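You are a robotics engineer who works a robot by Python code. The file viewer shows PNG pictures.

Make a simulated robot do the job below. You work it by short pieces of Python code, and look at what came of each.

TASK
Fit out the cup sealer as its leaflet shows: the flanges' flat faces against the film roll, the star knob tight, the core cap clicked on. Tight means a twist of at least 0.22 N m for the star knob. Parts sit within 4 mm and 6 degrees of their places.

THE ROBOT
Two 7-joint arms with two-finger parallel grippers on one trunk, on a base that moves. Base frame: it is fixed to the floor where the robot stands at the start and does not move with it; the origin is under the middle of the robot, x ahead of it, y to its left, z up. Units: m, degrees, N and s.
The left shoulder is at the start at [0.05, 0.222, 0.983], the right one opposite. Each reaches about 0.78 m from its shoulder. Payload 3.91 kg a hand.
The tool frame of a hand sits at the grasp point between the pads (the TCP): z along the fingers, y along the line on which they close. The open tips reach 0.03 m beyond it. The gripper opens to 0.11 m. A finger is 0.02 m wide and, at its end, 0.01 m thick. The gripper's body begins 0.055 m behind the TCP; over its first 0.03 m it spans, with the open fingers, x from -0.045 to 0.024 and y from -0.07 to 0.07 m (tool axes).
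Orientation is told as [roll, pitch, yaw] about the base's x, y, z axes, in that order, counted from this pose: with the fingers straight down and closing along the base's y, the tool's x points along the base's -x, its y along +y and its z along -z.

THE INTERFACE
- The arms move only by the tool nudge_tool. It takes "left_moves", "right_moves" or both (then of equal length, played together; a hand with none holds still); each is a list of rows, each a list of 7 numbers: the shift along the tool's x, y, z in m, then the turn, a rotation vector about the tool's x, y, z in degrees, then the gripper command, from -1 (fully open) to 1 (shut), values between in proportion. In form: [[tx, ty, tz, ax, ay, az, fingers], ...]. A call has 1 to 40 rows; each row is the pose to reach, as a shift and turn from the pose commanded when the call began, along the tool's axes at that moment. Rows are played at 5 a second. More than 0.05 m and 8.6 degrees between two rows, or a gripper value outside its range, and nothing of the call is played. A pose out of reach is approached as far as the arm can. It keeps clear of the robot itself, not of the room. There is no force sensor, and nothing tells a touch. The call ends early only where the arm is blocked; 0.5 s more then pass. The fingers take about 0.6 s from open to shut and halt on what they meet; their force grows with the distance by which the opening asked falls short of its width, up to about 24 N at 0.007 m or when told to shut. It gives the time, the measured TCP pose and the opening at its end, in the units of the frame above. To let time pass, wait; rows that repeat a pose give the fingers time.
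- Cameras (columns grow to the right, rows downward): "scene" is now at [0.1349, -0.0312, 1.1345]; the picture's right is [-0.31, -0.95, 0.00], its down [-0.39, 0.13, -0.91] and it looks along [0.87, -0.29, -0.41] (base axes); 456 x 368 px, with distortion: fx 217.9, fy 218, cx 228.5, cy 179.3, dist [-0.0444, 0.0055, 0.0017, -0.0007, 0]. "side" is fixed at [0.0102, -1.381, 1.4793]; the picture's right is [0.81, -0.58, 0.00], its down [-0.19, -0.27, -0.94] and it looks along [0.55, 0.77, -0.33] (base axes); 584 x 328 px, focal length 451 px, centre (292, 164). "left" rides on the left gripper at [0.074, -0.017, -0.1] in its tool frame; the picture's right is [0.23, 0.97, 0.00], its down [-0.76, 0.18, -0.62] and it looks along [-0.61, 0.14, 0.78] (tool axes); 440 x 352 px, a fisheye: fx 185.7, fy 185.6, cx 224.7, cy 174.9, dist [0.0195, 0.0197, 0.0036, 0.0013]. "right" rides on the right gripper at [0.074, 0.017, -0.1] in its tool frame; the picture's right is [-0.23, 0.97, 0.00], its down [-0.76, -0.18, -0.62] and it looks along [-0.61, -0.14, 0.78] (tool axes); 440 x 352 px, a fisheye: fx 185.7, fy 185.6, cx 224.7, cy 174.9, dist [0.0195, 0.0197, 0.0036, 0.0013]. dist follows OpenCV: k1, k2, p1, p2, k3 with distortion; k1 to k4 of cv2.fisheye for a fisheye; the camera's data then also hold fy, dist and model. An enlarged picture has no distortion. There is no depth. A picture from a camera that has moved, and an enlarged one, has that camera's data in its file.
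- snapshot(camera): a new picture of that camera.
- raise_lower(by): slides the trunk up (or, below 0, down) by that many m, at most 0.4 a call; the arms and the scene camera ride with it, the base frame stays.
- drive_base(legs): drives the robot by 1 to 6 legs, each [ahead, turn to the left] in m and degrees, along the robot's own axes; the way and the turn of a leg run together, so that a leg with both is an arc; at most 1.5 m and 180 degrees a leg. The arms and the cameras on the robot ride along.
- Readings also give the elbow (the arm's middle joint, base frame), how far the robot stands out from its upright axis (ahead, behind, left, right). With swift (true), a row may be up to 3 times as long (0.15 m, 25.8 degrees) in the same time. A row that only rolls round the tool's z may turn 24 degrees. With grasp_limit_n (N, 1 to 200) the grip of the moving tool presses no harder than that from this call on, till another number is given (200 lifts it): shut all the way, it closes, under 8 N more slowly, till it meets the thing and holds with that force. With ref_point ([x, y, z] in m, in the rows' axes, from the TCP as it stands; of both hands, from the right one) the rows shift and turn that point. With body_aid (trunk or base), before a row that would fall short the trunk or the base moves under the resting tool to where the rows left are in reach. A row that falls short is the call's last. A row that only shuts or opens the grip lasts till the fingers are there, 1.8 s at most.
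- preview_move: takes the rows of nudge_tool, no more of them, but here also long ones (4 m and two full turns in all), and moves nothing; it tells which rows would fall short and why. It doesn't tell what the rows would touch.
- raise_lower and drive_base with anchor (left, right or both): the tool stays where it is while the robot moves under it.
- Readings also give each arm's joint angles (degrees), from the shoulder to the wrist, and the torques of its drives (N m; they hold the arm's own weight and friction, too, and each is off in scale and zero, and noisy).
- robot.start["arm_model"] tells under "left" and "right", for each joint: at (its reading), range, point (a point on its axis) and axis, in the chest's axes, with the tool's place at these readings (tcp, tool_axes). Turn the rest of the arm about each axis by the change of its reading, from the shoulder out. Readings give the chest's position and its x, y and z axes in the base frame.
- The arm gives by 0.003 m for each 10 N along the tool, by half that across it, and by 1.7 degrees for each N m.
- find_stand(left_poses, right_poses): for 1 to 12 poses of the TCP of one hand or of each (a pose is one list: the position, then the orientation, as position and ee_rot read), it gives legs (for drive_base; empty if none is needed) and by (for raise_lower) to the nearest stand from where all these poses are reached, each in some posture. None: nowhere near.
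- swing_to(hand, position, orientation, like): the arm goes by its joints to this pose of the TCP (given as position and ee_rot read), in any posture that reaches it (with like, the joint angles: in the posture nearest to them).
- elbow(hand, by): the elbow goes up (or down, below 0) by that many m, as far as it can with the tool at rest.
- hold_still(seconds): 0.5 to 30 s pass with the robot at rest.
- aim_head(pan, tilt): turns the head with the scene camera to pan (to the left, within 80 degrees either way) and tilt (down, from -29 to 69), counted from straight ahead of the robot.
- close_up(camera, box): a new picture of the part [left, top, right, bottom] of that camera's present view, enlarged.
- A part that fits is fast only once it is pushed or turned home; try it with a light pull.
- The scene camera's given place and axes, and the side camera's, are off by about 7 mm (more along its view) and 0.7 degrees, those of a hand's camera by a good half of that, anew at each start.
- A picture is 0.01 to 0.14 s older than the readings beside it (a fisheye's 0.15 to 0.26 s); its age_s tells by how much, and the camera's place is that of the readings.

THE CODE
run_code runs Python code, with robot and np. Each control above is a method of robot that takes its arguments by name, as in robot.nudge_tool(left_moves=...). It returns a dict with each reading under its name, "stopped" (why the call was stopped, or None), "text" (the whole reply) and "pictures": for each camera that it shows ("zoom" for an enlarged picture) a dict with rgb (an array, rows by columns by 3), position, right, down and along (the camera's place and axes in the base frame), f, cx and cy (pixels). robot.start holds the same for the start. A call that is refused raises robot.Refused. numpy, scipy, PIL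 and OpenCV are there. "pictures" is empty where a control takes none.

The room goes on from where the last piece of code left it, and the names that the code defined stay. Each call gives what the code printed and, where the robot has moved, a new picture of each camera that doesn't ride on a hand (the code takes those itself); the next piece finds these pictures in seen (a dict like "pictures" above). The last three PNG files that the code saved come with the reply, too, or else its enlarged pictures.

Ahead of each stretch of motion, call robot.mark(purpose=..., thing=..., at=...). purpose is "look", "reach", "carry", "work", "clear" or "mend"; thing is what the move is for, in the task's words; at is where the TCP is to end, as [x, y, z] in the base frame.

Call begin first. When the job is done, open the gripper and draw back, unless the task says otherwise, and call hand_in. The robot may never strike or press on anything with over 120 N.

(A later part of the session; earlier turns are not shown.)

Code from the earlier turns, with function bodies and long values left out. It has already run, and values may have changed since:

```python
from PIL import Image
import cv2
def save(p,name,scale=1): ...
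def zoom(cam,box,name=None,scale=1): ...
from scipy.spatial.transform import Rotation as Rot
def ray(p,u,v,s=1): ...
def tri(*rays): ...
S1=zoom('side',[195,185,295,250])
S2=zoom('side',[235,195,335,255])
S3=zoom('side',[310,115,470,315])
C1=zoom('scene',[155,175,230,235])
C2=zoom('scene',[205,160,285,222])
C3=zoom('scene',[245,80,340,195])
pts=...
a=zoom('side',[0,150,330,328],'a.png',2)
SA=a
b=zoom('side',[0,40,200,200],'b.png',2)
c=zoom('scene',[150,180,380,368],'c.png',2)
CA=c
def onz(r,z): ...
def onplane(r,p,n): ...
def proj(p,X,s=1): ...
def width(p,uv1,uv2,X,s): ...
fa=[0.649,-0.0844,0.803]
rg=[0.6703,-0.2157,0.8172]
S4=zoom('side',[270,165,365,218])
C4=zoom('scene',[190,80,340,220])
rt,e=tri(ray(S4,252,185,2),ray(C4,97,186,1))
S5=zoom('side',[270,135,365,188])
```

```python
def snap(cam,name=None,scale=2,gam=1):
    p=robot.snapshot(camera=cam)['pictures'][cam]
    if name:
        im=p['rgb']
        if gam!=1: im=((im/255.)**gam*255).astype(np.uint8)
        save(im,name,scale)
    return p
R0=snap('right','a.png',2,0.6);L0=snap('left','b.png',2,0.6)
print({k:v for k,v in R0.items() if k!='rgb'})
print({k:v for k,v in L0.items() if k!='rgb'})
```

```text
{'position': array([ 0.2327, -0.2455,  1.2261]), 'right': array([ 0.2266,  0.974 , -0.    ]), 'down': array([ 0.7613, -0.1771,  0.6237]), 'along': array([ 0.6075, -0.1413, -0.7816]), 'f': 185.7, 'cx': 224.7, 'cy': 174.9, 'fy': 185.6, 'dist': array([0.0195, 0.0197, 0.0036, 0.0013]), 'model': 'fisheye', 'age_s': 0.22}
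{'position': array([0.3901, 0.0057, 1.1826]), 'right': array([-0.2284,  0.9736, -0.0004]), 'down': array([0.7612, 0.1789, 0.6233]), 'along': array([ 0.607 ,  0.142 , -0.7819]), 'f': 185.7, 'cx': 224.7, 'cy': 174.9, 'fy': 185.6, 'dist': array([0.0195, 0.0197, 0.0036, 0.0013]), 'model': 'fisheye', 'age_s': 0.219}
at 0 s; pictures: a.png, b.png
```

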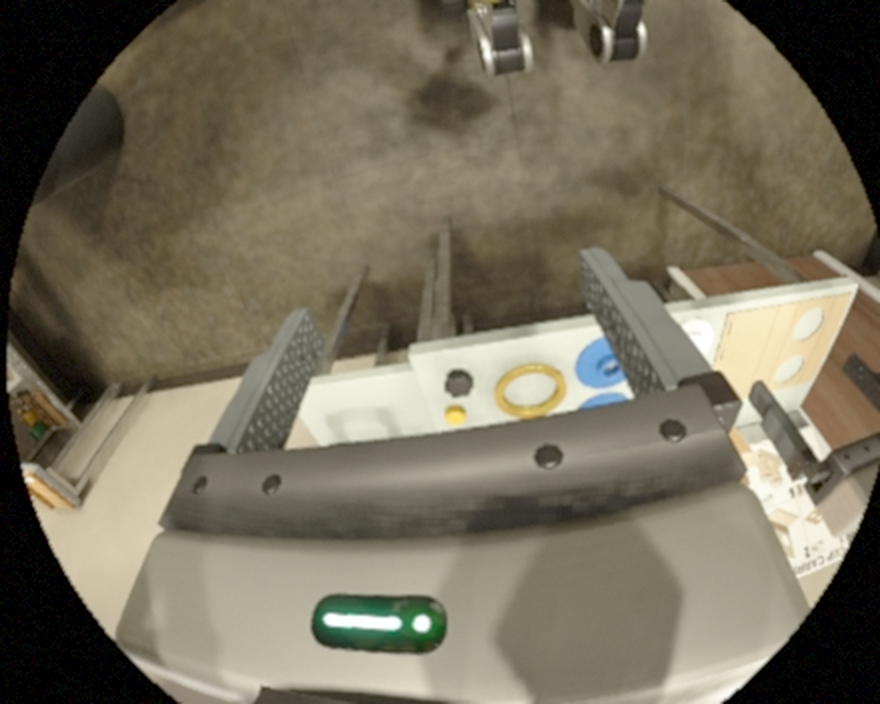

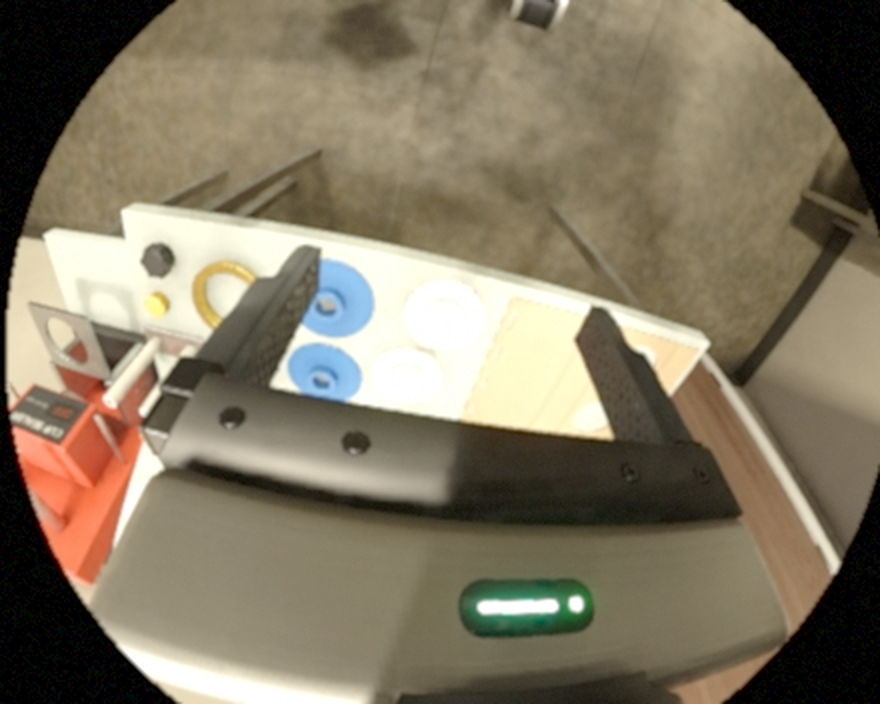

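```python
def fray(p,u,v,s=1):
    u=(u+0.5)/s-0.5; v=(v+0.5)/s-0.5
    x=(u-p['cx'])/p['f'];y=(v-p['cy'])/p['fy'];td=np.hypot(x,y);t=td;k=p['dist']
    for i in range(30): t=td/(1+k[0]*t**2+k[1]*t**4+k[2]*t**6+k[3]*t**8)
    d=np.cos(t)*np.array(p['along'])+np.sin(t)*(x*np.array(p['right'])+y*np.array(p['down']))/max(td,1e-9)
    return np.array(p['position'],float),d/np.linalg.norm(d)
for uv in [(400,2),(440,10),(550,2),(505,72),(622,58),(700,40),(680,10)]:
    r=fray(R0,*uv,2);print(uv,onz(r,0),onz(r,0.25),onz(r,0.5))
print(tri(fray(R0,622,58,2),fray(L0,538,27,2)))
AM=robot.start['arm_model']
R_down=np.diag([-1.,1,-1])
def rpy2R(rpy): return Rot.from_euler('xyz',rpy,degrees=True).as_matrix()@R_down
def R2rpy(R): return Rot.from_matrix(R@R_down.T).as_euler('xyz',degrees=True)
def fk(h,q):
    m=AM[h];R=np.eye(3);t=np.zeros(3);P=[];A=[]
    for i in range(7):
        a=np.array(m['axis'][i],float);a/=np.linalg.norm(a);p=np.array(m['point'][i])
        P.append(R@p+t);A.append(R@a)
        Ri=Rot.from_rotvec(a*np.radians(q[i]-m['at'][i])).as_matrix()
        t=R@(p-Ri@p)+t;R=R@Ri
    return R@np.array(m['tcp'])+t,R@np.array(m['tool_axes']).T,np.array(P),np.array(A)
for h in('left','right'):
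    p,R,P,A=fk(h,np.array(robot.start[h+'_joint angles']));print(p,np.linalg.norm(P[3]-P[1]),np.linalg.norm(P[5]-P[3]))
    p,R,P,A=fk(h,np.zeros(7));print('zero',p,R,P,A,sep='\n')
print(robot.start['text'])
```

```text
(400, 2) [-0.0907 -0.317   0.    ] [-0.0248 -0.3024  0.25  ] [ 0.0412 -0.2879  0.5   ]
(440, 10) [-0.0365 -0.212   0.    ] [ 0.0184 -0.2188  0.25  ] [ 0.0733 -0.2257  0.5   ]
(550, 2) [-0.0062  0.1077 -0.    ] [0.0425 0.0357 0.25  ] [ 0.0912 -0.0363  0.5   ]
(505, 72) [ 0.189  -0.0667  0.    ] [ 0.1979 -0.1032  0.25  ] [ 0.2068 -0.1396  0.5   ]
(622, 58) [0.1843 0.3095 0.    ] [0.1942 0.1963 0.25  ] [0.204  0.0832 0.5   ]
(700, 40) [0.1291 0.6003 0.    ] [0.1502 0.4279 0.25  ] [0.1713 0.2554 0.5   ]
(680, 10) [0.0336 0.5323 0.    ] [0.0742 0.3737 0.25  ] [0.1148 0.2151 0.5   ]
(array([0.2014, 0.1366, 0.3782]), [0.0026262176099079147, 0.0026262176099078895])
[0.4652 0.0235 0.0974] 0.29827961737732606 0.2886738831034628
zero
[ 0.05    0.222  -0.7756]
[[-1.      0.0001 -0.0001]
 [ 0.0001  1.     -0.0002]
 [ 0.0001 -0.0002 -1.    ]]
[[ 0.05    0.1578  0.    ]
 [ 0.05    0.2222  0.    ]
 [ 0.05    0.2222 -0.0893]
 [ 0.07    0.2221 -0.2976]
 [ 0.05    0.2222 -0.3897]
 [ 0.0499  0.2221 -0.5856]
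 [ 0.0499  0.2221 -0.6406]]
[[ 0.     -1.      0.    ]
 [ 1.      0.     -0.0001]
 [ 0.      0.0001  1.    ]
 [-0.0001 -1.      0.0001]
 [ 0.0001  0.0002  1.    ]
 [-0.0001 -1.      0.0002]
 [ 0.0001  0.0002  1.    ]]
[ 0.3062 -0.2626  0.1439] 0.2983344785399077 0.28866128940334207
zero
[ 0.0502 -0.222  -0.7756]
[[-1.     -0.0001  0.    ]
 [-0.0001  1.      0.0002]
 [-0.      0.0002 -1.    ]]
[[ 0.05   -0.1578  0.    ]
 [ 0.05   -0.2222  0.    ]
 [ 0.05   -0.2221 -0.0893]
 [ 0.0701 -0.2221 -0.2977]
 [ 0.0501 -0.2221 -0.3898]
 [ 0.0502 -0.2221 -0.5856]
 [ 0.0502 -0.2221 -0.6406]]
[[ 0.     -1.      0.    ]
 [-1.      0.     -0.    ]
 [ 0.      0.0001 -1.    ]
 [-0.0001 -1.     -0.0001]
 [ 0.0001  0.0001 -1.    ]
 [-0.     -1.     -0.0002]
 [ 0.      0.0002 -1.    ]]
time: 0.0
left_position: [0.465, 0.024, 1.0807]
left_ee_rot: [0.0, -0.1, 0.0]
left_gripper_width: 0.1102
left_joint angles: [121.6, 4.2, -83.4, 52.6, -68.4, 115.2, -124.8]
left_joint torques: [10.02, 2.31, 2.73, -0.58, -0.01, -0.14, -0.01]
left_elbow: [0.3047, 0.2243, 1.1418]
right_position: [0.306, -0.2624, 1.1256]
right_ee_rot: [0.0, 0.0, 0.0]
right_gripper_width: 0.1102
right_joint angles: [-5.8, 136.8, 44.3, 95.7, -36.2, 109.1, -142.5]
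right_joint torques: [6.18, 4.38, 3.21, -4.13, 0.04, -0.01, -0.01]
right_elbow: [0.0893, -0.4137, 1.2084]
trunk travel left (down, up): [-0.225, 0.257]
robot x, y, heading: [-0.0014, 0.0005, 0.2]
stands out: [0.513, 0.293, 0.293, 0.491]
chest position: [-0.0003, -0.0005, 0.9828]
chest axes: [[1.0, 0.0, 0.0], [0.0, 1.0, 0.0], [0.0, 0.0, 1.0]]
head pan, tilt: [-18.2, 24.0]
at 0 s; pictures: none, as the robot has not moved
```

```python
RNG=np.array(AM['right']['range'])
def rv(a,t):
    x,y,z=a;c=np.cos(t);s=np.sin(t);C=1-c
    return np.array([[c+x*x*C,x*y*C-z*s,x*z*C+y*s],[y*x*C+z*s,c+y*y*C,y*z*C-x*s],[z*x*C-y*s,z*y*C+x*s,c+z*z*C]])
Z0={h:fk(h,np.zeros(7)) for h in('left','right')}
def fk2(h,q):
    p0,R0_,P0,A0=Z0[h];R=np.eye(3);t=np.zeros(3);P=np.zeros((7,3));A=np.zeros((7,3))
    for i in range(7):
        P[i]=R@P0[i]+t;A[i]=R@A0[i];Ri=rv(A0[i],np.radians(q[i]));t=R@(P0[i]-Ri@P0[i])+t;R=R@Ri
    return R@p0+t,R@R0_,P,A
def rlog(R):
    return Rot.from_matrix(R).as_rotvec()
def ik(h,p,R,q0,it=60,center=0.0):
    q=np.array(q0,float)
    for i in range(it):
        pp,RR,P,A=fk2(h,q);e=np.r_[p-pp,0.3*rlog(R@RR.T)]
        J=np.vstack([np.cross(A,pp-P).T,0.3*A.T])
        Ji=J.T@np.linalg.inv(J@J.T+1e-4*np.eye(6));dq=Ji@e
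        if center:
            g=-(np.maximum(0,1-(RNG[:,1]-q)/35)**2-np.maximum(0,1-(q-RNG[:,0])/35)**2)
            dq+=(np.eye(7)-np.linalg.pinv(J)@J)@g*center*(i<it-8)
        n=np.abs(dq).max()
        if n>0.3:dq*=0.3/n
        q=np.clip(q+np.degrees(dq),RNG[:,0],RNG[:,1])
        if not center and np.linalg.norm(e)<2e-4:break
    pp,RR,P,A=fk2(h,q);e=np.r_[p-pp,0.3*rlog(R@RR.T)]
    return q,np.linalg.norm(e),P
def margin(q): return np.minimum(q-RNG[:,0],RNG[:,1]-q)
def Rzx(z,x):
    z=np.array(z,float);z/=np.linalg.norm(z);x=np.array(x,float);x-=z*(x@z);x/=np.linalg.norm(x);return np.stack([x,np.cross(z,x),z],1)
DN=[0,0,-1];FW=[1,0,0]
keys={'ringpick':([0.62,-0.216,0.84],Rzx(DN,[0,-1,0])),'ringplace':([0.744,-0.566,0.865],Rzx(DN,[0,-1,0])),
'roller':([0.774,-0.30,0.945],Rzx(DN,[-1,0,0])),'rollerup':([0.774,-0.30,1.05],Rzx(DN,[-1,0,0])),
'pinL0':([0.70,-0.45,0.916],Rzx(FW,[0,0,1])),'pinL1':([0.85,-0.45,0.916],Rzx(FW,[0,0,1])),
'pinR0':([0.70,-0.68,0.916],Rzx(FW,[0,0,1])),'pinR1':([0.85,-0.68,0.916],Rzx(FW,[0,0,1])),
'roll':([0.842,-0.218,0.915],Rzx(DN,[-1,0,0])),'sp0':([0.68,-0.505,1.066],Rzx(FW,[0,0,1])),'sp1':([0.86,-0.505,1.066],Rzx(FW,[0,0,1])),
'flA':([0.649,-0.084,0.835],Rzx(DN,[-1,0,0])),'core':([0.852,-0.331,0.93],Rzx(DN,[-1,0,0])),
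'tk0':([0.70,-0.64,1.052],Rzx(FW,[0,0,1])),'tk1':([0.86,-0.64,1.052],Rzx(FW,[0,0,1])),
'f1top':([0.85,-0.505,1.125],Rzx(DN,[0,1,0])),'f1left':([0.85,-0.445,1.066],Rzx([0,-1,0],[0,0,1])),'f1left2':([0.97,-0.445,1.066],Rzx([0,-1,0],[0,0,1])),
}
rng=np.random.default_rng(0)
def best(h,p,R,n=5):
    out=[]
    for k in range(n):
        q0=np.array([[20,40,0,80,0,0,0],[20,80,60,80,-90,60,-90],[20,80,60,80,90,-60,90],[20,80,-60,80,90,60,0],[60,40,40,60,-40,60,-100]][k],float)
        q,e,P=ik(h,p,R,q0,it=40,center=0.15)
        if e<1.5e-3: out.append((margin(q)[:6].min(),q,P))
    return max(out,key=lambda t:t[0]) if out else None
for st in [(0.32,-0.14,1.10),(0.32,-0.14,1.0)]:
    print(st)
    for k,(p,R) in keys.items():
        b=best('right',np.array(p)-st,R)
        print('  ',k,None if b is None else (round(b[0]),np.round(b[1]),np.round(b[2][3]+st,2)))
```

```text
(0.32, -0.14, 1.1)
   ringpick (17, array([ 70.,  32., -85., 127.,  72., -95.,   3.]), array([ 0.62, -0.5 ,  1.01]))
   ringplace (21, array([ 51.,  71., -50.,  94.,  78., -94., -72.]), array([ 0.46, -0.64,  1.04]))
   roller (17, array([  88.,   39.,  -81.,   99.,  -90.,   98., -120.]), array([ 0.61, -0.54,  1.1 ]))
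   rollerup (16, array([ 111.,   37.,  -93.,   93.,  -73.,   99., -123.]), array([ 0.6 , -0.53,  1.19]))
   pinL0 (6, array([-27.,  -2.,  24., 138.,  52., -29., 141.]), array([ 0.25, -0.36,  0.83]))
   pinL1 (30, array([  7.,  53., -24., 114., -36., -33., -94.]), array([ 0.41, -0.59,  0.92]))
   pinR0 (40, array([-24.,  28.,  48., 104., -73.,  35., -65.]), array([ 0.28, -0.52,  0.86]))
   pinR1 (62, array([ -1.,  49.,  14.,  82., -57.,  16., -75.]), array([ 0.39, -0.59,  0.91]))
   roll (18, array([ 84.,  18., -79.,  73.,  82., -97.,  54.]), array([ 0.66, -0.44,  1.07]))
   sp0 None
   sp1 (26, array([-29., 114.,  10., 118., -25., -43., -47.]), array([ 0.45, -0.63,  1.2 ]))
   flA (21, array([ 72.,   6., -88., 102.,  73., -94.,  95.]), array([ 0.65, -0.37,  1.01]))
   core (16, array([ 84.,  33., -77.,  77.,  83., -99.,  43.]), array([ 0.63, -0.51,  1.08]))
   tk0 (21, array([ 11.,  18.,  62., 123.,  67., -76., 147.]), array([ 0.43, -0.47,  0.83]))
   tk1 (45, array([ 24.,  27.,  34.,  99.,  56., -53., 149.]), array([ 0.49, -0.51,  0.87]))
   f1top (7, array([ 121.,   40., -105.,   51.,  -75.,  108.,  -79.]), array([ 0.58, -0.54,  1.22]))
   f1left (13, array([ 49.,  -9., -10.,  74.,  84., 102.,  56.]), array([ 0.61, -0.31,  0.92]))
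   f1left2 None
(0.32, -0.14, 1.0)
   ringpick (16, array([ 92.,  32., -85., 128.,  95., -94.,   6.]), array([ 0.63, -0.5 ,  1.01]))
   ringplace (29, array([-37., 115.,  30.,  94., -70.,  80., 106.]), array([ 0.47, -0.63,  1.1 ]))
   roller (16, array([ 110.,   38.,  -92.,   94.,  -73.,   99., -123.]), array([ 0.6 , -0.53,  1.08]))
   rollerup (13, array([ 131.,   31., -105.,   80.,  -57.,  102., -132.]), array([ 0.58, -0.5 ,  1.17]))
   pinL0 None
   pinL1 (21, array([  22.,   66.,  -30.,  123.,  -14.,  -43., -101.]), array([ 0.44, -0.63,  0.89]))
   pinR0 (31, array([  8.,  20.,  64., 113.,  73., -73., 137.]), array([ 0.42, -0.48,  0.73]))
   pinR1 (53, array([-11.,  73.,  13.,  91., -52.,   3., -55.]), array([ 0.37, -0.65,  0.91]))
   roll (16, array([ 101.,   17.,  -87.,   69.,  -82.,   99., -127.]), array([ 0.65, -0.43,  1.06]))
   sp0 None
   sp1 (27, array([-19., 107.,  23., 117.,   9., -33., -82.]), array([ 0.42, -0.64,  1.08]))
   flA (22, array([ 92.,   6., -87., 103., -88.,  93., -82.]), array([ 0.67, -0.37,  1.01]))
   core (14, array([ 103.,   32.,  -89.,   72.,  -82.,  101., -139.]), array([ 0.63, -0.5 ,  1.06]))
   tk0 (21, array([ 31.,  29.,  57., 123.,  59., -92., 159.]), array([ 0.51, -0.52,  0.79]))
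   tk1 (45, array([  22.,   61.,   15.,   99., -119.,   39.,    1.]), array([ 0.44, -0.62,  0.88]))
   f1top None
   f1left (14, array([  62.,   -9.,   -9.,   72.,  -96., -101., -135.]), array([ 0.64, -0.31,  0.88]))
   f1left2 None
at 0 s; pictures: none, as the robot has not moved
```

```python
import time
def sols(h,p,R,nphi=24):
    # analytic-ish enumeration of the elbow swivel
    sgn=1 if h=='left' else -1
    S=np.array([0.05,sgn*0.2222,0]);W=p-0.19*R[:,2];d=np.linalg.norm(W-S)
    L1=np.hypot(0.2976,0.02);L2=np.hypot(0.288,0.02);a1=np.arctan2(0.02,0.2976);a2=np.arctan2(0.02,0.288)
    c=(d*d-L1*L1-L2*L2)/(2*L1*L2)
    if abs(c)>1:return np.zeros((0,7)),np.zeros((0,3))
    q4=np.arccos(c)+a1+a2
    P0,A0=Z0[h][2],Z0[h][3];R4=rv(np.round(A0[3]),q4)
    e0=np.array([0.02,0,-0.2976]);w0=e0+R4@np.array([-0.02,0,-0.288])
    u=(W-S)/d;u0=w0/np.linalg.norm(w0)
    Ra=Rot.align_vectors([u],[u0])[0].as_matrix()
    phis=np.linspace(0,2*np.pi,nphi,endpoint=False)
    Rs=Rot.from_rotvec(np.outer(phis,u))*Rot.from_matrix(Ra)
    ea=Rs.as_euler('YXZ');A=np.round(A0)
    q1=ea[:,0]*A[0][1];q2=ea[:,1]*A[1][0];q3=ea[:,2]*A[2][2]
    Rw=(Rs*Rot.from_matrix(R4)).inv()*Rot.from_matrix(R@R_down.T)
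    eb=Rw.as_euler('ZYZ');Q=[];E=[];el=S+Rs.apply(e0)
    w=lambda x:(np.degrees(x)+180)%360-180
    for f1 in(0,1):
        a=(q1+np.pi,np.pi-q2,q3+np.pi) if f1 else (q1,q2,q3)
        for f2 in(0,1):
            b=(eb[:,0]+np.pi,-eb[:,1],eb[:,2]+np.pi) if f2 else (eb[:,0],eb[:,1],eb[:,2])
            Q.append(np.stack([w(a[0]),w(a[1]),w(a[2]),np.full(nphi,np.degrees(q4)),w(b[0]*A[4][2]),w(b[1]*A[5][1]),w(b[2]*A[6][2])],1));E.append(el)
    return np.vstack(Q),np.vstack(E)
import warnings;warnings.filterwarnings('ignore')
p,R=keys['roll'];Q,E=sols('right',np.array(p)-[0.32,-0.14,1.1],R);print(fk2('right',Q[5])[:2],fk2('right',Q[80])[:2])
def bestm(h,p,R,zmin=None,st=np.zeros(3)):
    Q,E=sols(h,np.array(p)-st,R,48)
    if not len(Q):return -99,None,None
    m=np.minimum(Q-RNG[:,0],RNG[:,1]-Q)[:,:6].min(1)
    E=E+st; m=np.where((E[:,0]>0.48)&(E[:,2]<0.92),-50,m)
    i=m.argmax();return m[i],Q[i],E[i]
keys['f1diag']=([0.85,-0.505+0.042,1.066+0.042],Rzx([0,-1,-1],[0,0,1]))
keys['f1diag2']=([0.965,-0.505+0.042,1.066+0.042],Rzx([0,-1,-1],[0,0,1]))
print(list(keys))
for x in(0.26,0.30,0.34):
  for y in(0,-0.05,-0.1):
    for z in(1.1,1.2):
        st=np.array([x,y,z]);print(st,[int(bestm('right',p,R,st=st)[0]) for p,R in keys.values()])
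```

```text
(array([ 0.522 , -0.0779, -0.185 ]), array([[-1.    , -0.0002, -0.0001],
       [-0.0002,  1.    , -0.    ],
       [ 0.0001, -0.    , -1.    ]])) (array([ 0.522 , -0.0781, -0.185 ]), array([[-1.    ,  0.0001,  0.    ],
       [ 0.0001,  1.    ,  0.    ],
       [-0.    ,  0.    , -1.    ]]))
['ringpick', 'ringplace', 'roller', 'rollerup', 'pinL0', 'pinL1', 'pinR0', 'pinR1', 'roll', 'sp0', 'sp1', 'flA', 'core', 'tk0', 'tk1', 'f1top', 'f1left', 'f1left2', 'f1diag', 'f1diag2']
[0.26 0.   1.1 ] [21, 36, 29, 22, 30, 58, 55, -99, 32, 26, 59, 35, 30, 61, 44, -99, 27, -99, 21, -99]
[0.26 0.   1.2 ] [30, 31, 39, 28, 46, 67, 29, -99, 40, 32, 64, 42, 38, 63, 32, -99, 26, -99, 22, -99]
[ 0.26 -0.05  1.1 ] [22, 36, 32, 25, 23, 51, 61, 35, 33, 16, 50, 39, 31, 47, 62, -99, 20, -99, 15, -99]
[ 0.26 -0.05  1.2 ] [31, 46, 37, 32, 39, 67, 54, -99, 38, 23, 56, 39, 37, 54, 54, -99, 21, -99, 18, -99]
[ 0.26 -0.1   1.1 ] [25, 34, 31, 24, 17, 46, 55, 55, 33, 8, 43, 34, 31, 36, 66, -99, 17, -99, 12, -99]
[ 0.26 -0.1   1.2 ] [34, 45, 39, 31, 34, 62, 63, 28, 35, 15, 49, 33, 39, 43, 68, 20, 17, -99, 15, -99]
[0.3 0.  1.1] [12, 35, 30, 24, 25, 49, 59, 19, 33, 21, 49, 26, 30, 56, 57, -99, 26, -99, 17, -99]
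[0.3 0.  1.2] [22, 45, 38, 29, 41, 65, 39, -99, 39, 27, 55, 35, 39, 59, 48, 12, 26, -99, 18, -99]
[ 0.3  -0.05  1.1 ] [14, 33, 31, 23, 18, 42, 57, 49, 35, 11, 41, 32, 33, 43, 69, -99, 20, -99, 13, -99]
[ 0.3  -0.05  1.2 ] [23, 47, 37, 31, 34, 58, 58, 13, 40, 18, 46, 38, 38, 49, 65, 25, 20, -99, 15, -99]
[ 0.3 -0.1  1.1] [17, 34, 32, 26, 12, 37, 51, 65, 33, 2, 34, 35, 32, 31, 57, 15, 16, -99, 11, -99]
[ 0.3 -0.1  1.2] [26, 45, 38, 31, 29, 53, 56, 45, 38, 10, 40, 35, 38, 38, 64, 22, 16, -99, 14, -99]
[0.34 0.   1.1 ] [4, 35, 30, 20, 21, 41, 56, 39, 34, 18, 41, 18, 31, 52, 67, 13, 8, 20, 14, -99]
[0.34 0.   1.2 ] [14, 46, 35, 30, 37, 57, 45, -99, 38, 24, 47, 27, 37, 56, 59, 28, 26, -99, 15, 11]
[ 0.34 -0.05  1.1 ] [5, 32, 28, 23, 13, 34, 54, 60, 33, 7, 33, 24, 30, 39, 60, 19, 4, 21, 11, -99]
[ 0.34 -0.05  1.2 ] [15, 48, 38, 28, 30, 50, 54, 36, 41, 14, 38, 33, 39, 45, 67, 23, 20, -99, 13, 21]
[ 0.34 -0.1   1.1 ] [9, 35, 33, 28, 7, 29, 47, 66, 35, -1, 26, 31, 33, 27, 49, 20, 1, 15, 10, -99]
[ 0.34 -0.1   1.2 ] [18, 46, 36, 32, 25, 45, 48, 56, 38, 6, 31, 34, 37, 34, 55, 22, 15, -99, 12, 18]
at 0 s; pictures: none, as the robot has not moved
```

```python
V={}
def keep(name,cam,box,fn=None,scale=2,gam=1):
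    r=robot.close_up(camera=cam,box=[float(b) for b in box]);p=dict(r['pictures']['zoom']);p['cam']=cam;p['rest']=REST[0];V[name]=p
    if fn:
        im=p['rgb']
        if gam!=1: im=((im/255.)**gam*255).astype(np.uint8)
        save(im,fn,scale)
    return p
REST=[0];READ={0:robot.start}
keep('c0_rf','scene',[310,40,456,135],'a.png',2,0.6)
keep('c0_lf','scene',[40,75,180,165],'b.png',2,0.6)
keep('s0_f','side',[95,130,190,183],'c.png',2,0.6)
# tiles at six times
for i,u in enumerate(range(150,330,60)):
    for j,v in enumerate(range(80,230,50)):
        keep(f'c0_{i}{j}','scene',[u,v,u+76,v+61])
for i,u in enumerate(range(200,440,80)):
    for j,v in enumerate(range(115,290,45)):
        keep(f's_{i}{j}','side',[u,v,u+97,v+55])
print(len(V))
```

```text
24
at 0 s; pictures: a.png, b.png, c.png
```

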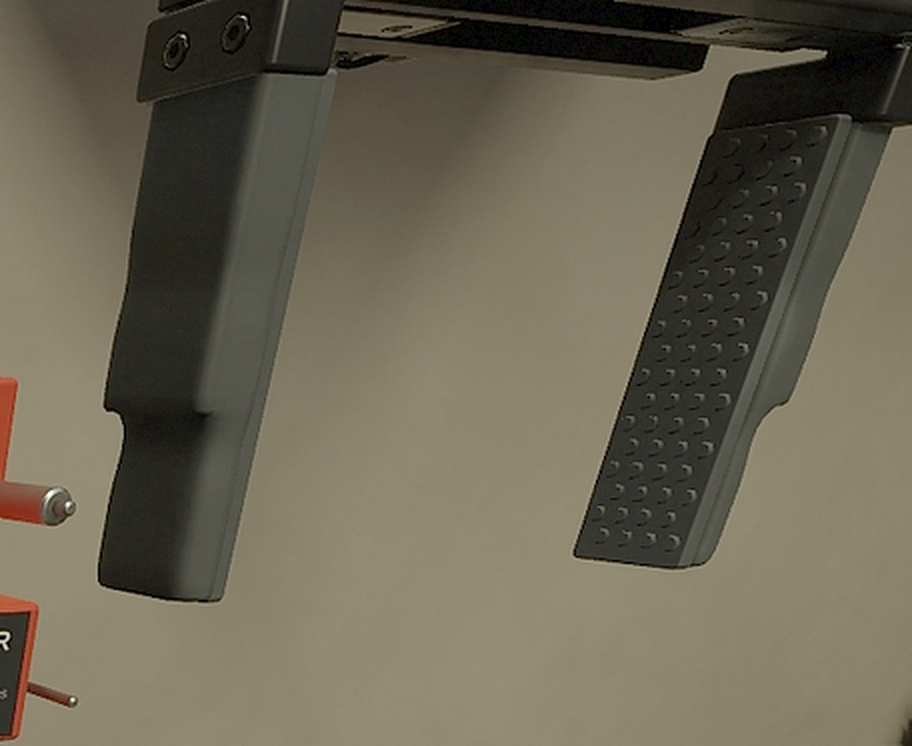

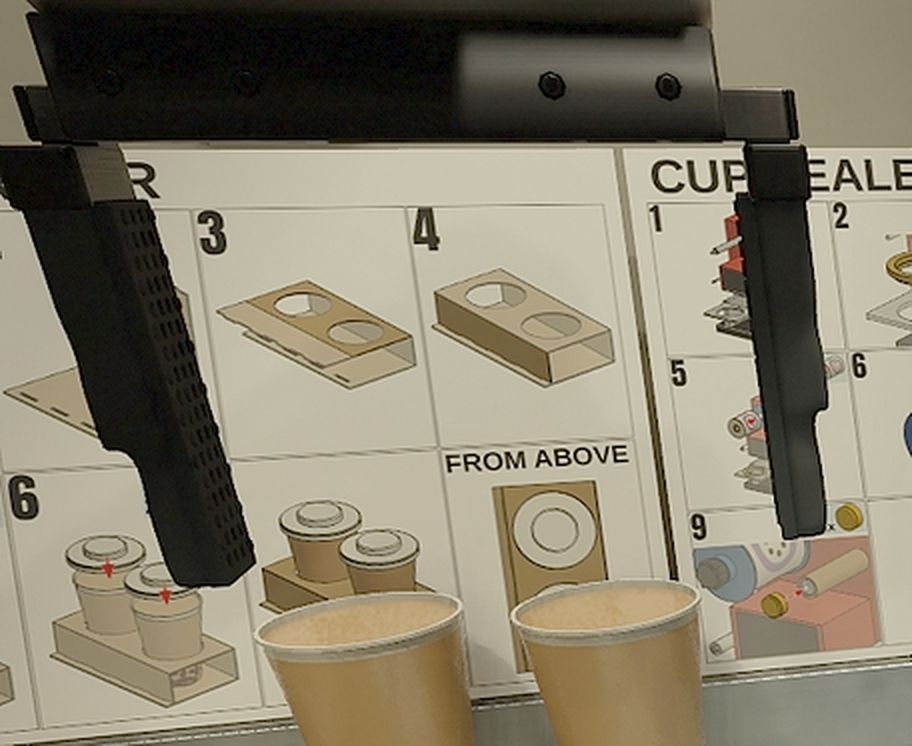

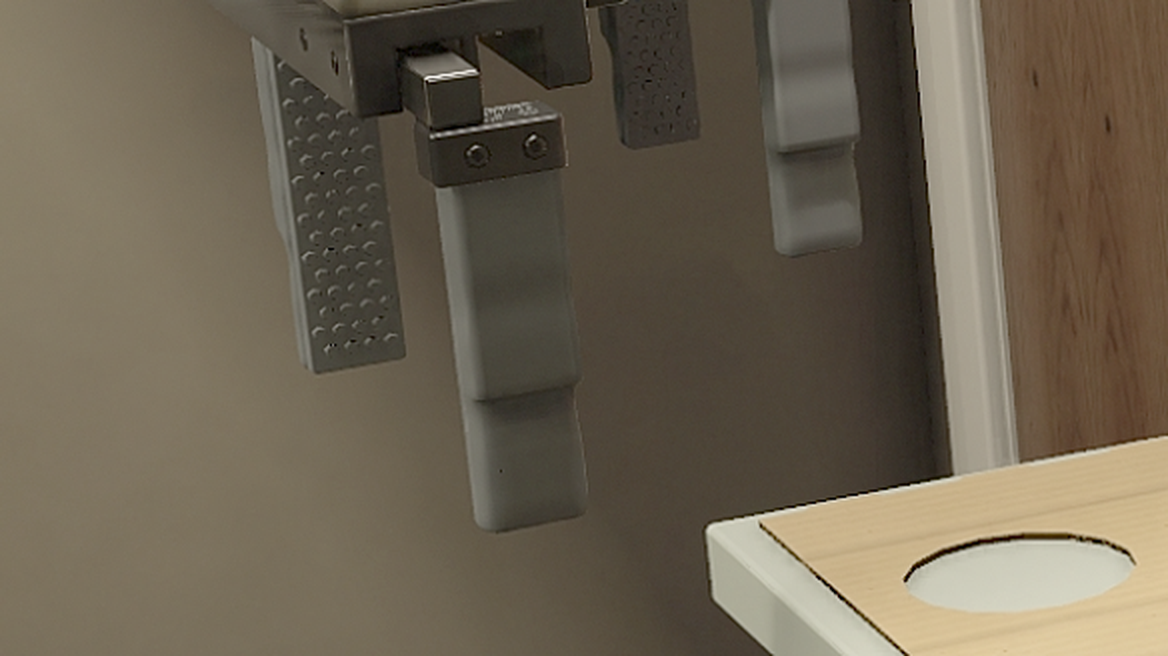

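```python
def pose(r,h): return np.array(r[h+'_position'],float),rpy2R(r[h+'_ee_rot'])
def finger_lines(p,R,w):
    L=[]
    for s in(1,-1):
        c=np.array([[-.01,s*w/2,-.04],[-.01,s*w/2,.03],[.01,s*w/2,.03],[.01,s*w/2,-.04]]);L.append(p+c@R.T)
        c=np.array([[-.01,s*w/2,.03],[-.01,s*(w/2+.01),.03],[.01,s*(w/2+.01),.03],[.01,s*w/2,.03]]);L.append(p+c@R.T)
    return L
def overlay(p,lines,fn,scale=2,gam=0.7,cols=None):
    im=((p['rgb']/255.)**gam*255).astype(np.uint8)
    im=np.array(Image.fromarray(im).resize((int(im.shape[1]*scale),int(im.shape[0]*scale)),Image.LANCZOS))
    for i,L in enumerate(lines):
        uv=proj(p,L,scale)
        cv2.polylines(im,[np.round(np.clip(uv,-2e4,2e4)*16).astype(np.int32)],False,(0,255,0) if cols is None else cols[i],1,cv2.LINE_AA,4)
    Image.fromarray(im).save(fn)
L=finger_lines(*pose(robot.start,'right'),0.1102)+finger_lines(*pose(robot.start,'left'),0.1102)
overlay(V['c0_rf'],L,'a.png');overlay(V['c0_lf'],L,'b.png');overlay(V['s0_f'],L,'c.png')
```

```text
at 0 s; pictures: a.png, b.png, c.png
```

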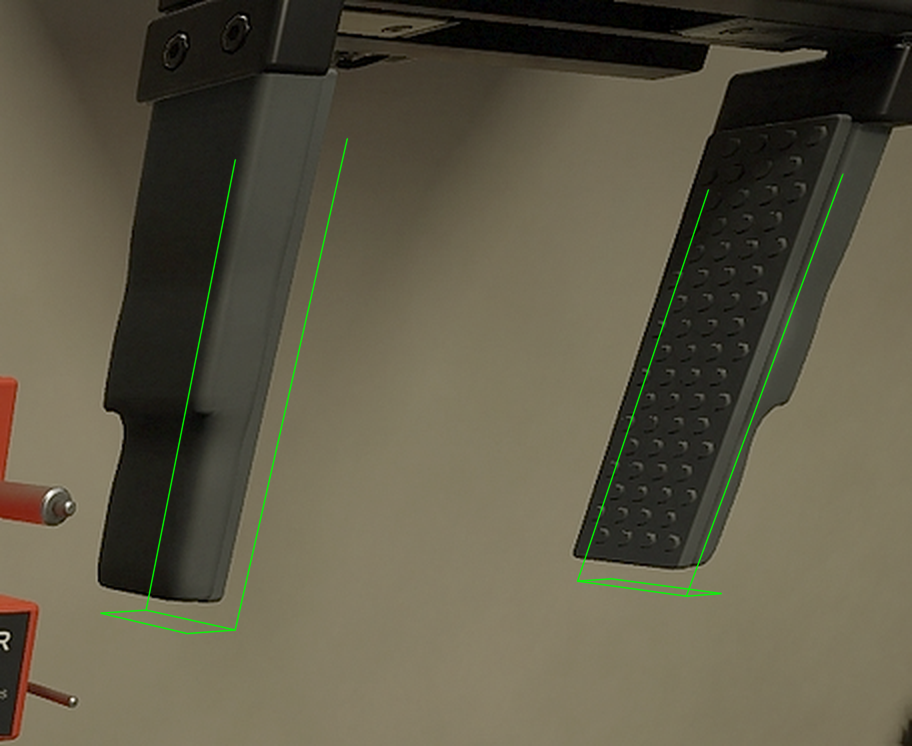

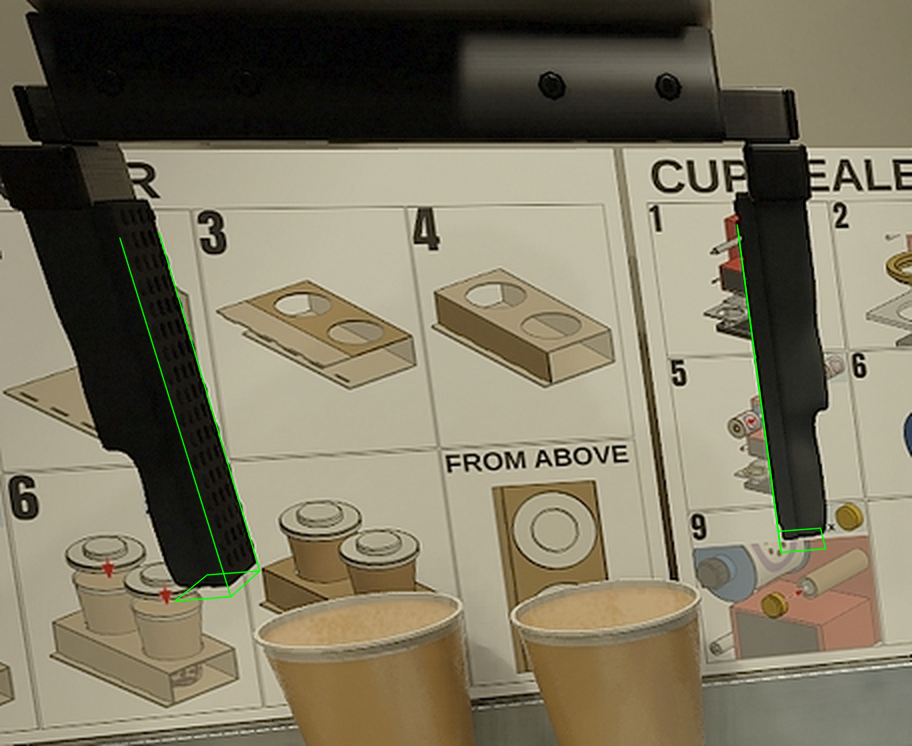

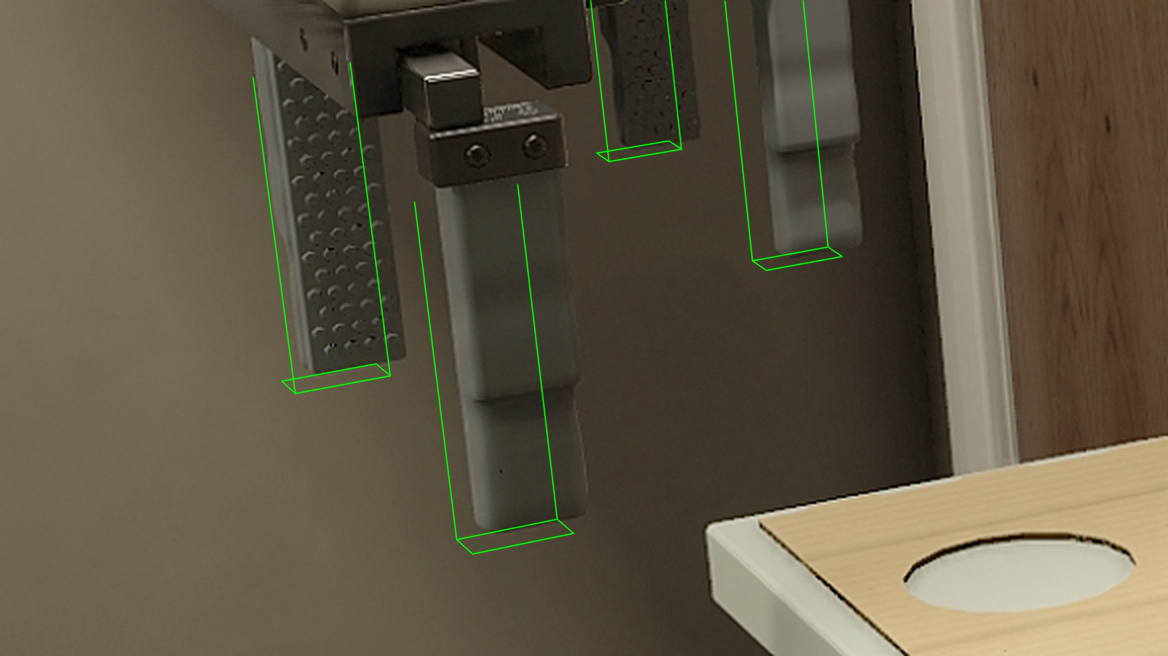

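```python
def show(r):
    for k in ['stopped','time','left_position','left_ee_rot','left_gripper_width','right_position','right_ee_rot','right_gripper_width','right_joint angles','right_joint torques','right_elbow','chest position']:
        print(k,r.get(k),end='; ')
    print()
robot.mark(purpose='reach',thing='cup sealer and its parts',at=[0.64,-0.31,1.325])
r=robot.raise_lower(by=0.2);print(r['text'])
r=robot.drive_base(legs=[[0.171,-17],[0.171,16.8]]);print(r['text'])
r=robot.aim_head(pan=-34,tilt=41);print(r['text'])
REST[0]=1;READ[1]=r
```

```text
time: 3.0
left_position: [0.4638, 0.0246, 1.2788]
left_ee_rot: [0.0, -0.1, 0.0]
left_gripper_width: 0.1102
left_joint angles: [121.6, 4.2, -83.3, 52.7, -68.4, 115.2, -124.7]
left_joint torques: [10.48, 1.61, 2.83, -0.32, -0.03, -0.06, -0.05]
left_elbow: [0.3038, 0.2236, 1.3382]
right_position: [0.3062, -0.2628, 1.326]
right_ee_rot: [0.1, 0.0, 0.0]
right_gripper_width: 0.1102
right_joint angles: [-5.9, 136.8, 44.4, 95.5, -36.2, 109.3, -142.5]
right_joint torques: [5.74, 4.88, 3.47, -4.4, 0.09, 0.08, -0.04]
right_elbow: [0.0875, -0.4136, 1.4077]
trunk travel left (down, up): [-0.425, 0.057]
robot x, y, heading: [-0.0014, 0.0005, 0.2]
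stands out: [0.512, 0.293, 0.293, 0.49]
chest position: [0.0001, 0.0002, 1.181]
chest axes: [[1.0, 0.0, 0.0], [0.0, 1.0, 0.0], [0.0, 0.0, 1.0]]
head pan, tilt: [-18.2, 24.0]
time: 6.0
left_position: [0.802, -0.0309, 1.2802]
left_ee_rot: [0.0, 0.0, -0.3]
left_gripper_width: 0.1102
left_joint angles: [121.7, 4.1, -83.3, 52.4, -68.5, 115.3, -124.9]
left_joint torques: [10.72, 2.02, 2.43, -0.24, -0.05, -0.26, -0.02]
left_elbow: [0.642, 0.1702, 1.3422]
right_position: [0.6399, -0.3148, 1.3266]
right_ee_rot: [0.1, 0.0, -0.4]
right_gripper_width: 0.1102
right_joint angles: [-5.9, 136.9, 44.5, 95.5, -36.2, 109.3, -142.5]
right_joint torques: [5.8, 4.58, 3.19, -4.17, 0.01, -0.01, -0.01]
right_elbow: [0.4235, -0.4667, 1.4057]
trunk travel left (down, up): [-0.424, 0.059]
robot x, y, heading: [0.337, -0.0527, -0.6]
stands out: [0.512, 0.293, 0.293, 0.49]
chest position: [0.337, -0.0513, 1.182]
chest axes: [[1.0, -0.0075, 0.0004], [0.0075, 1.0, 0.0001], [-0.0004, -0.0001, 1.0]]
head pan, tilt: [-18.2, 24.0]
time: 7.2
left_position: [0.8024, -0.0309, 1.2792]
left_ee_rot: [0.0, 0.0, -0.3]
left_gripper_width: 0.1102
left_joint angles: [121.7, 4.1, -83.3, 52.4, -68.5, 115.3, -124.9]
left_joint torques: [10.02, 1.65, 2.48, -0.05, -0.1, -0.15, -0.06]
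left_elbow: [0.6403, 0.1711, 1.3401]
right_position: [0.6411, -0.3153, 1.3266]
right_ee_rot: [0.0, 0.0, -0.4]
right_gripper_width: 0.1102
right_joint angles: [-5.9, 136.9, 44.5, 95.5, -36.2, 109.3, -142.5]
right_joint torques: [6.08, 4.53, 3.23, -4.18, 0.04, -0.01, -0.01]
right_elbow: [0.4235, -0.4667, 1.4057]
trunk travel left (down, up): [-0.424, 0.059]
robot x, y, heading: [0.3373, -0.0528, -0.6]
stands out: [0.513, 0.293, 0.293, 0.49]
chest position: [0.3366, -0.0508, 1.1821]
chest axes: [[1.0, -0.0074, 0.0], [0.0074, 1.0, 0.0], [0.0, 0.0, 1.0]]
head pan, tilt: [-33.9, 40.9]
at 7 s; pictures: scene, side
```

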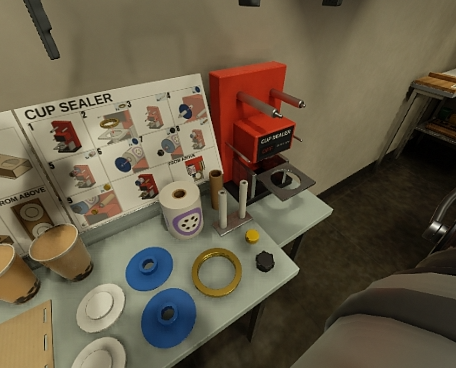

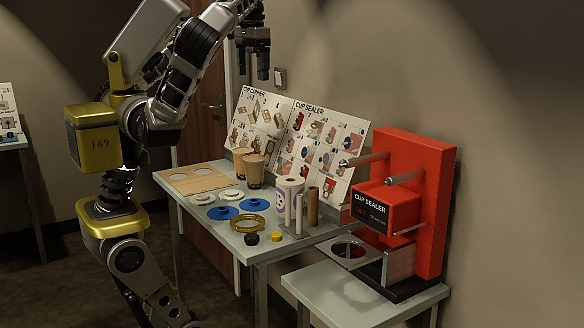

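```python
print({k:v for k,v in seen['scene'].items() if k!='rgb'})
for i,u in enumerate(range(110,300,55)):
    for j,v in enumerate(range(60,320,45)):
        keep(f'c1_{i}{j}','scene',[u,v,u+76,v+61])
keep('l1','scene',[40,135,125,205],'a.png',2,0.8)
keep('l2','scene',[130,135,215,205],'b.png',2,0.8)
keep('l3','scene',[90,90,210,160],'c.png',2,0.8);
```

```text
{'position': array([ 0.4518, -0.1024,  1.3051]), 'right': array([-0.5633, -0.8263,  0.    ]), 'down': array([-0.5411,  0.3689, -0.7558]), 'along': array([ 0.6245, -0.4257, -0.6548]), 'f': 217.9, 'cx': 228.5, 'cy': 179.3, 'fy': 218.0, 'dist': array([-0.0444,  0.0055,  0.0017, -0.0007,  0.    ]), 'model': 'radial', 'age_s': 0.028}
at 7 s; pictures: a.png, b.png, c.png
```

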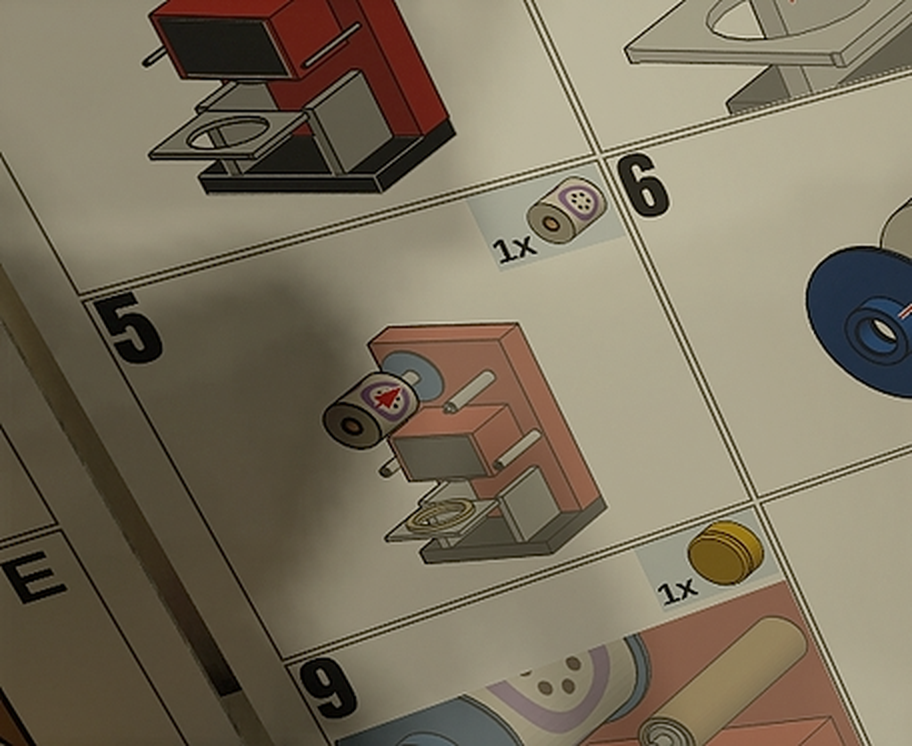

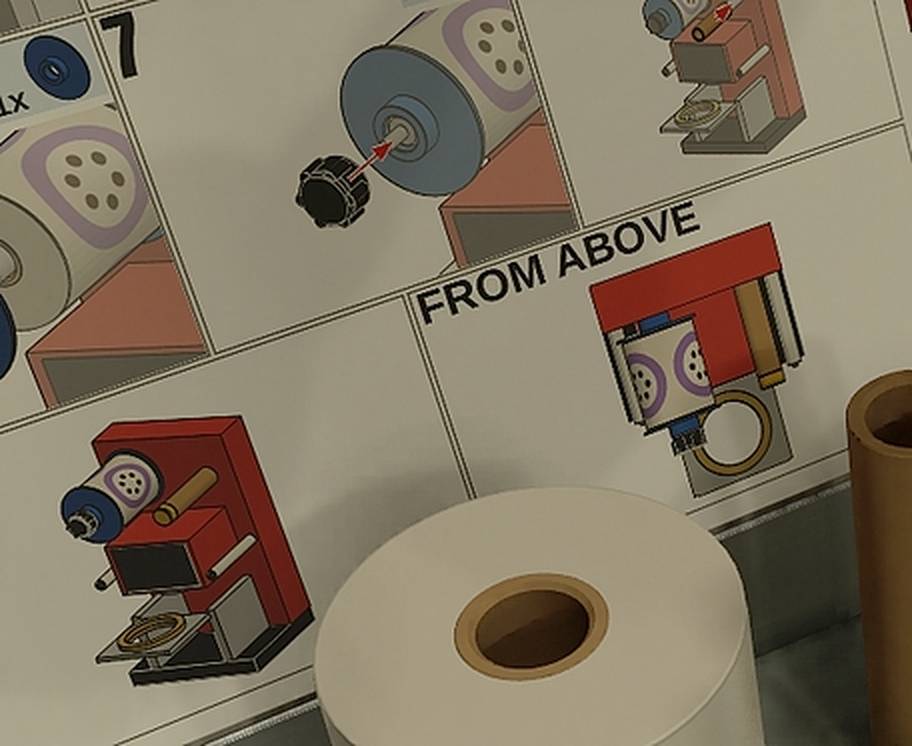

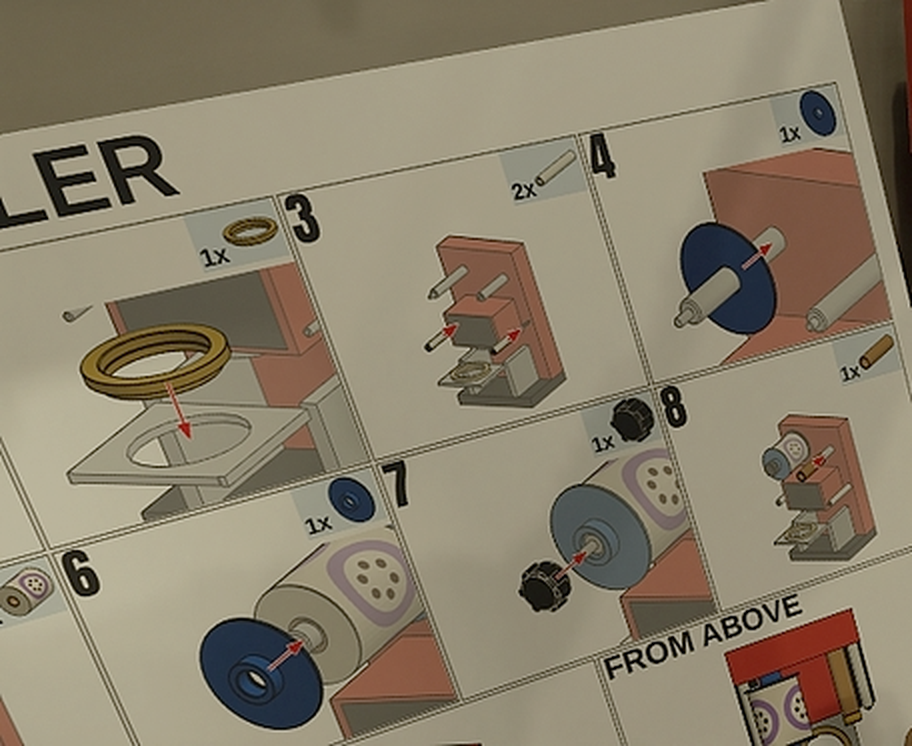

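```python
def mosaic(ps,f=None):
    f=f or ps[0]['f']
    b=np.array([[(-p['cx'])/p['f'],(-p['cy'])/p['f'],(p['rgb'].shape[1]-1-p['cx'])/p['f'],(p['rgb'].shape[0]-1-p['cy'])/p['f']] for p in ps])
    x0,y0=b[:,0].min(),b[:,1].min();x1,y1=b[:,2].max(),b[:,3].max()
    W=int((x1-x0)*f)+1;H=int((y1-y0)*f)+1;acc=np.zeros((H,W,3));ws=np.zeros((H,W,1))+1e-9
    cx,cy=-x0*f,-y0*f
    for p in ps:
        k=f/p['f'];M=np.array([[k,0,cx-k*p['cx']],[0,k,cy-k*p['cy']]]);h,w=p['rgb'].shape[:2]
        wy=np.minimum(np.arange(h),np.arange(h)[::-1]);wx=np.minimum(np.arange(w),np.arange(w)[::-1]);wt=np.minimum.outer(wy,wx).astype(np.float32)
        wt=cv2.warpAffine(wt,M,(W,H))[...,None];acc+=wt*cv2.warpAffine(p['rgb'].astype(np.float32),M,(W,H),flags=cv2.INTER_CUBIC);ws+=wt
    o={k:ps[0][k] for k in('position','right','down','along','cam','rest')};o.update(rgb=np.clip(acc/ws,0,255).astype(np.uint8),f=f,cx=cx,cy=cy);return o
import re
M={}
for n,f in(('c0',1300),('c1',1300),('s',2700)):
    ps=[v for k,v in V.items() if re.fullmatch(n+r'_\d\d',k)]
    print(n,len(ps),np.ptp([p['position'] for p in ps],axis=0),np.ptp([p['along'] for p in ps],axis=0),np.round([p['f'] for p in ps][:6]))
    M[n]=mosaic(ps,f);print(M[n]['rgb'].shape)
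save(M['c0'],'a.png');save(M['c1'],'b.png');save(M['s'],'c.png',0.7)
```

```text
c0 9 [0. 0. 0.] [0. 0. 0.] [1285. 1296. 1297. 1290. 1300. 1300.]
(989, 1194, 3)
c1 24 [0. 0. 0.] [0. 0. 0.] [1258. 1272. 1282. 1277. 1264. 1240.]
(1765, 1491, 3)
s 12 [0. 0. 0.] [0. 0. 0.] [2687. 2687. 2687. 2687. 2687. 2687.]
(1138, 1545, 3)
at 7 s; pictures: a.png, b.png, c.png
```

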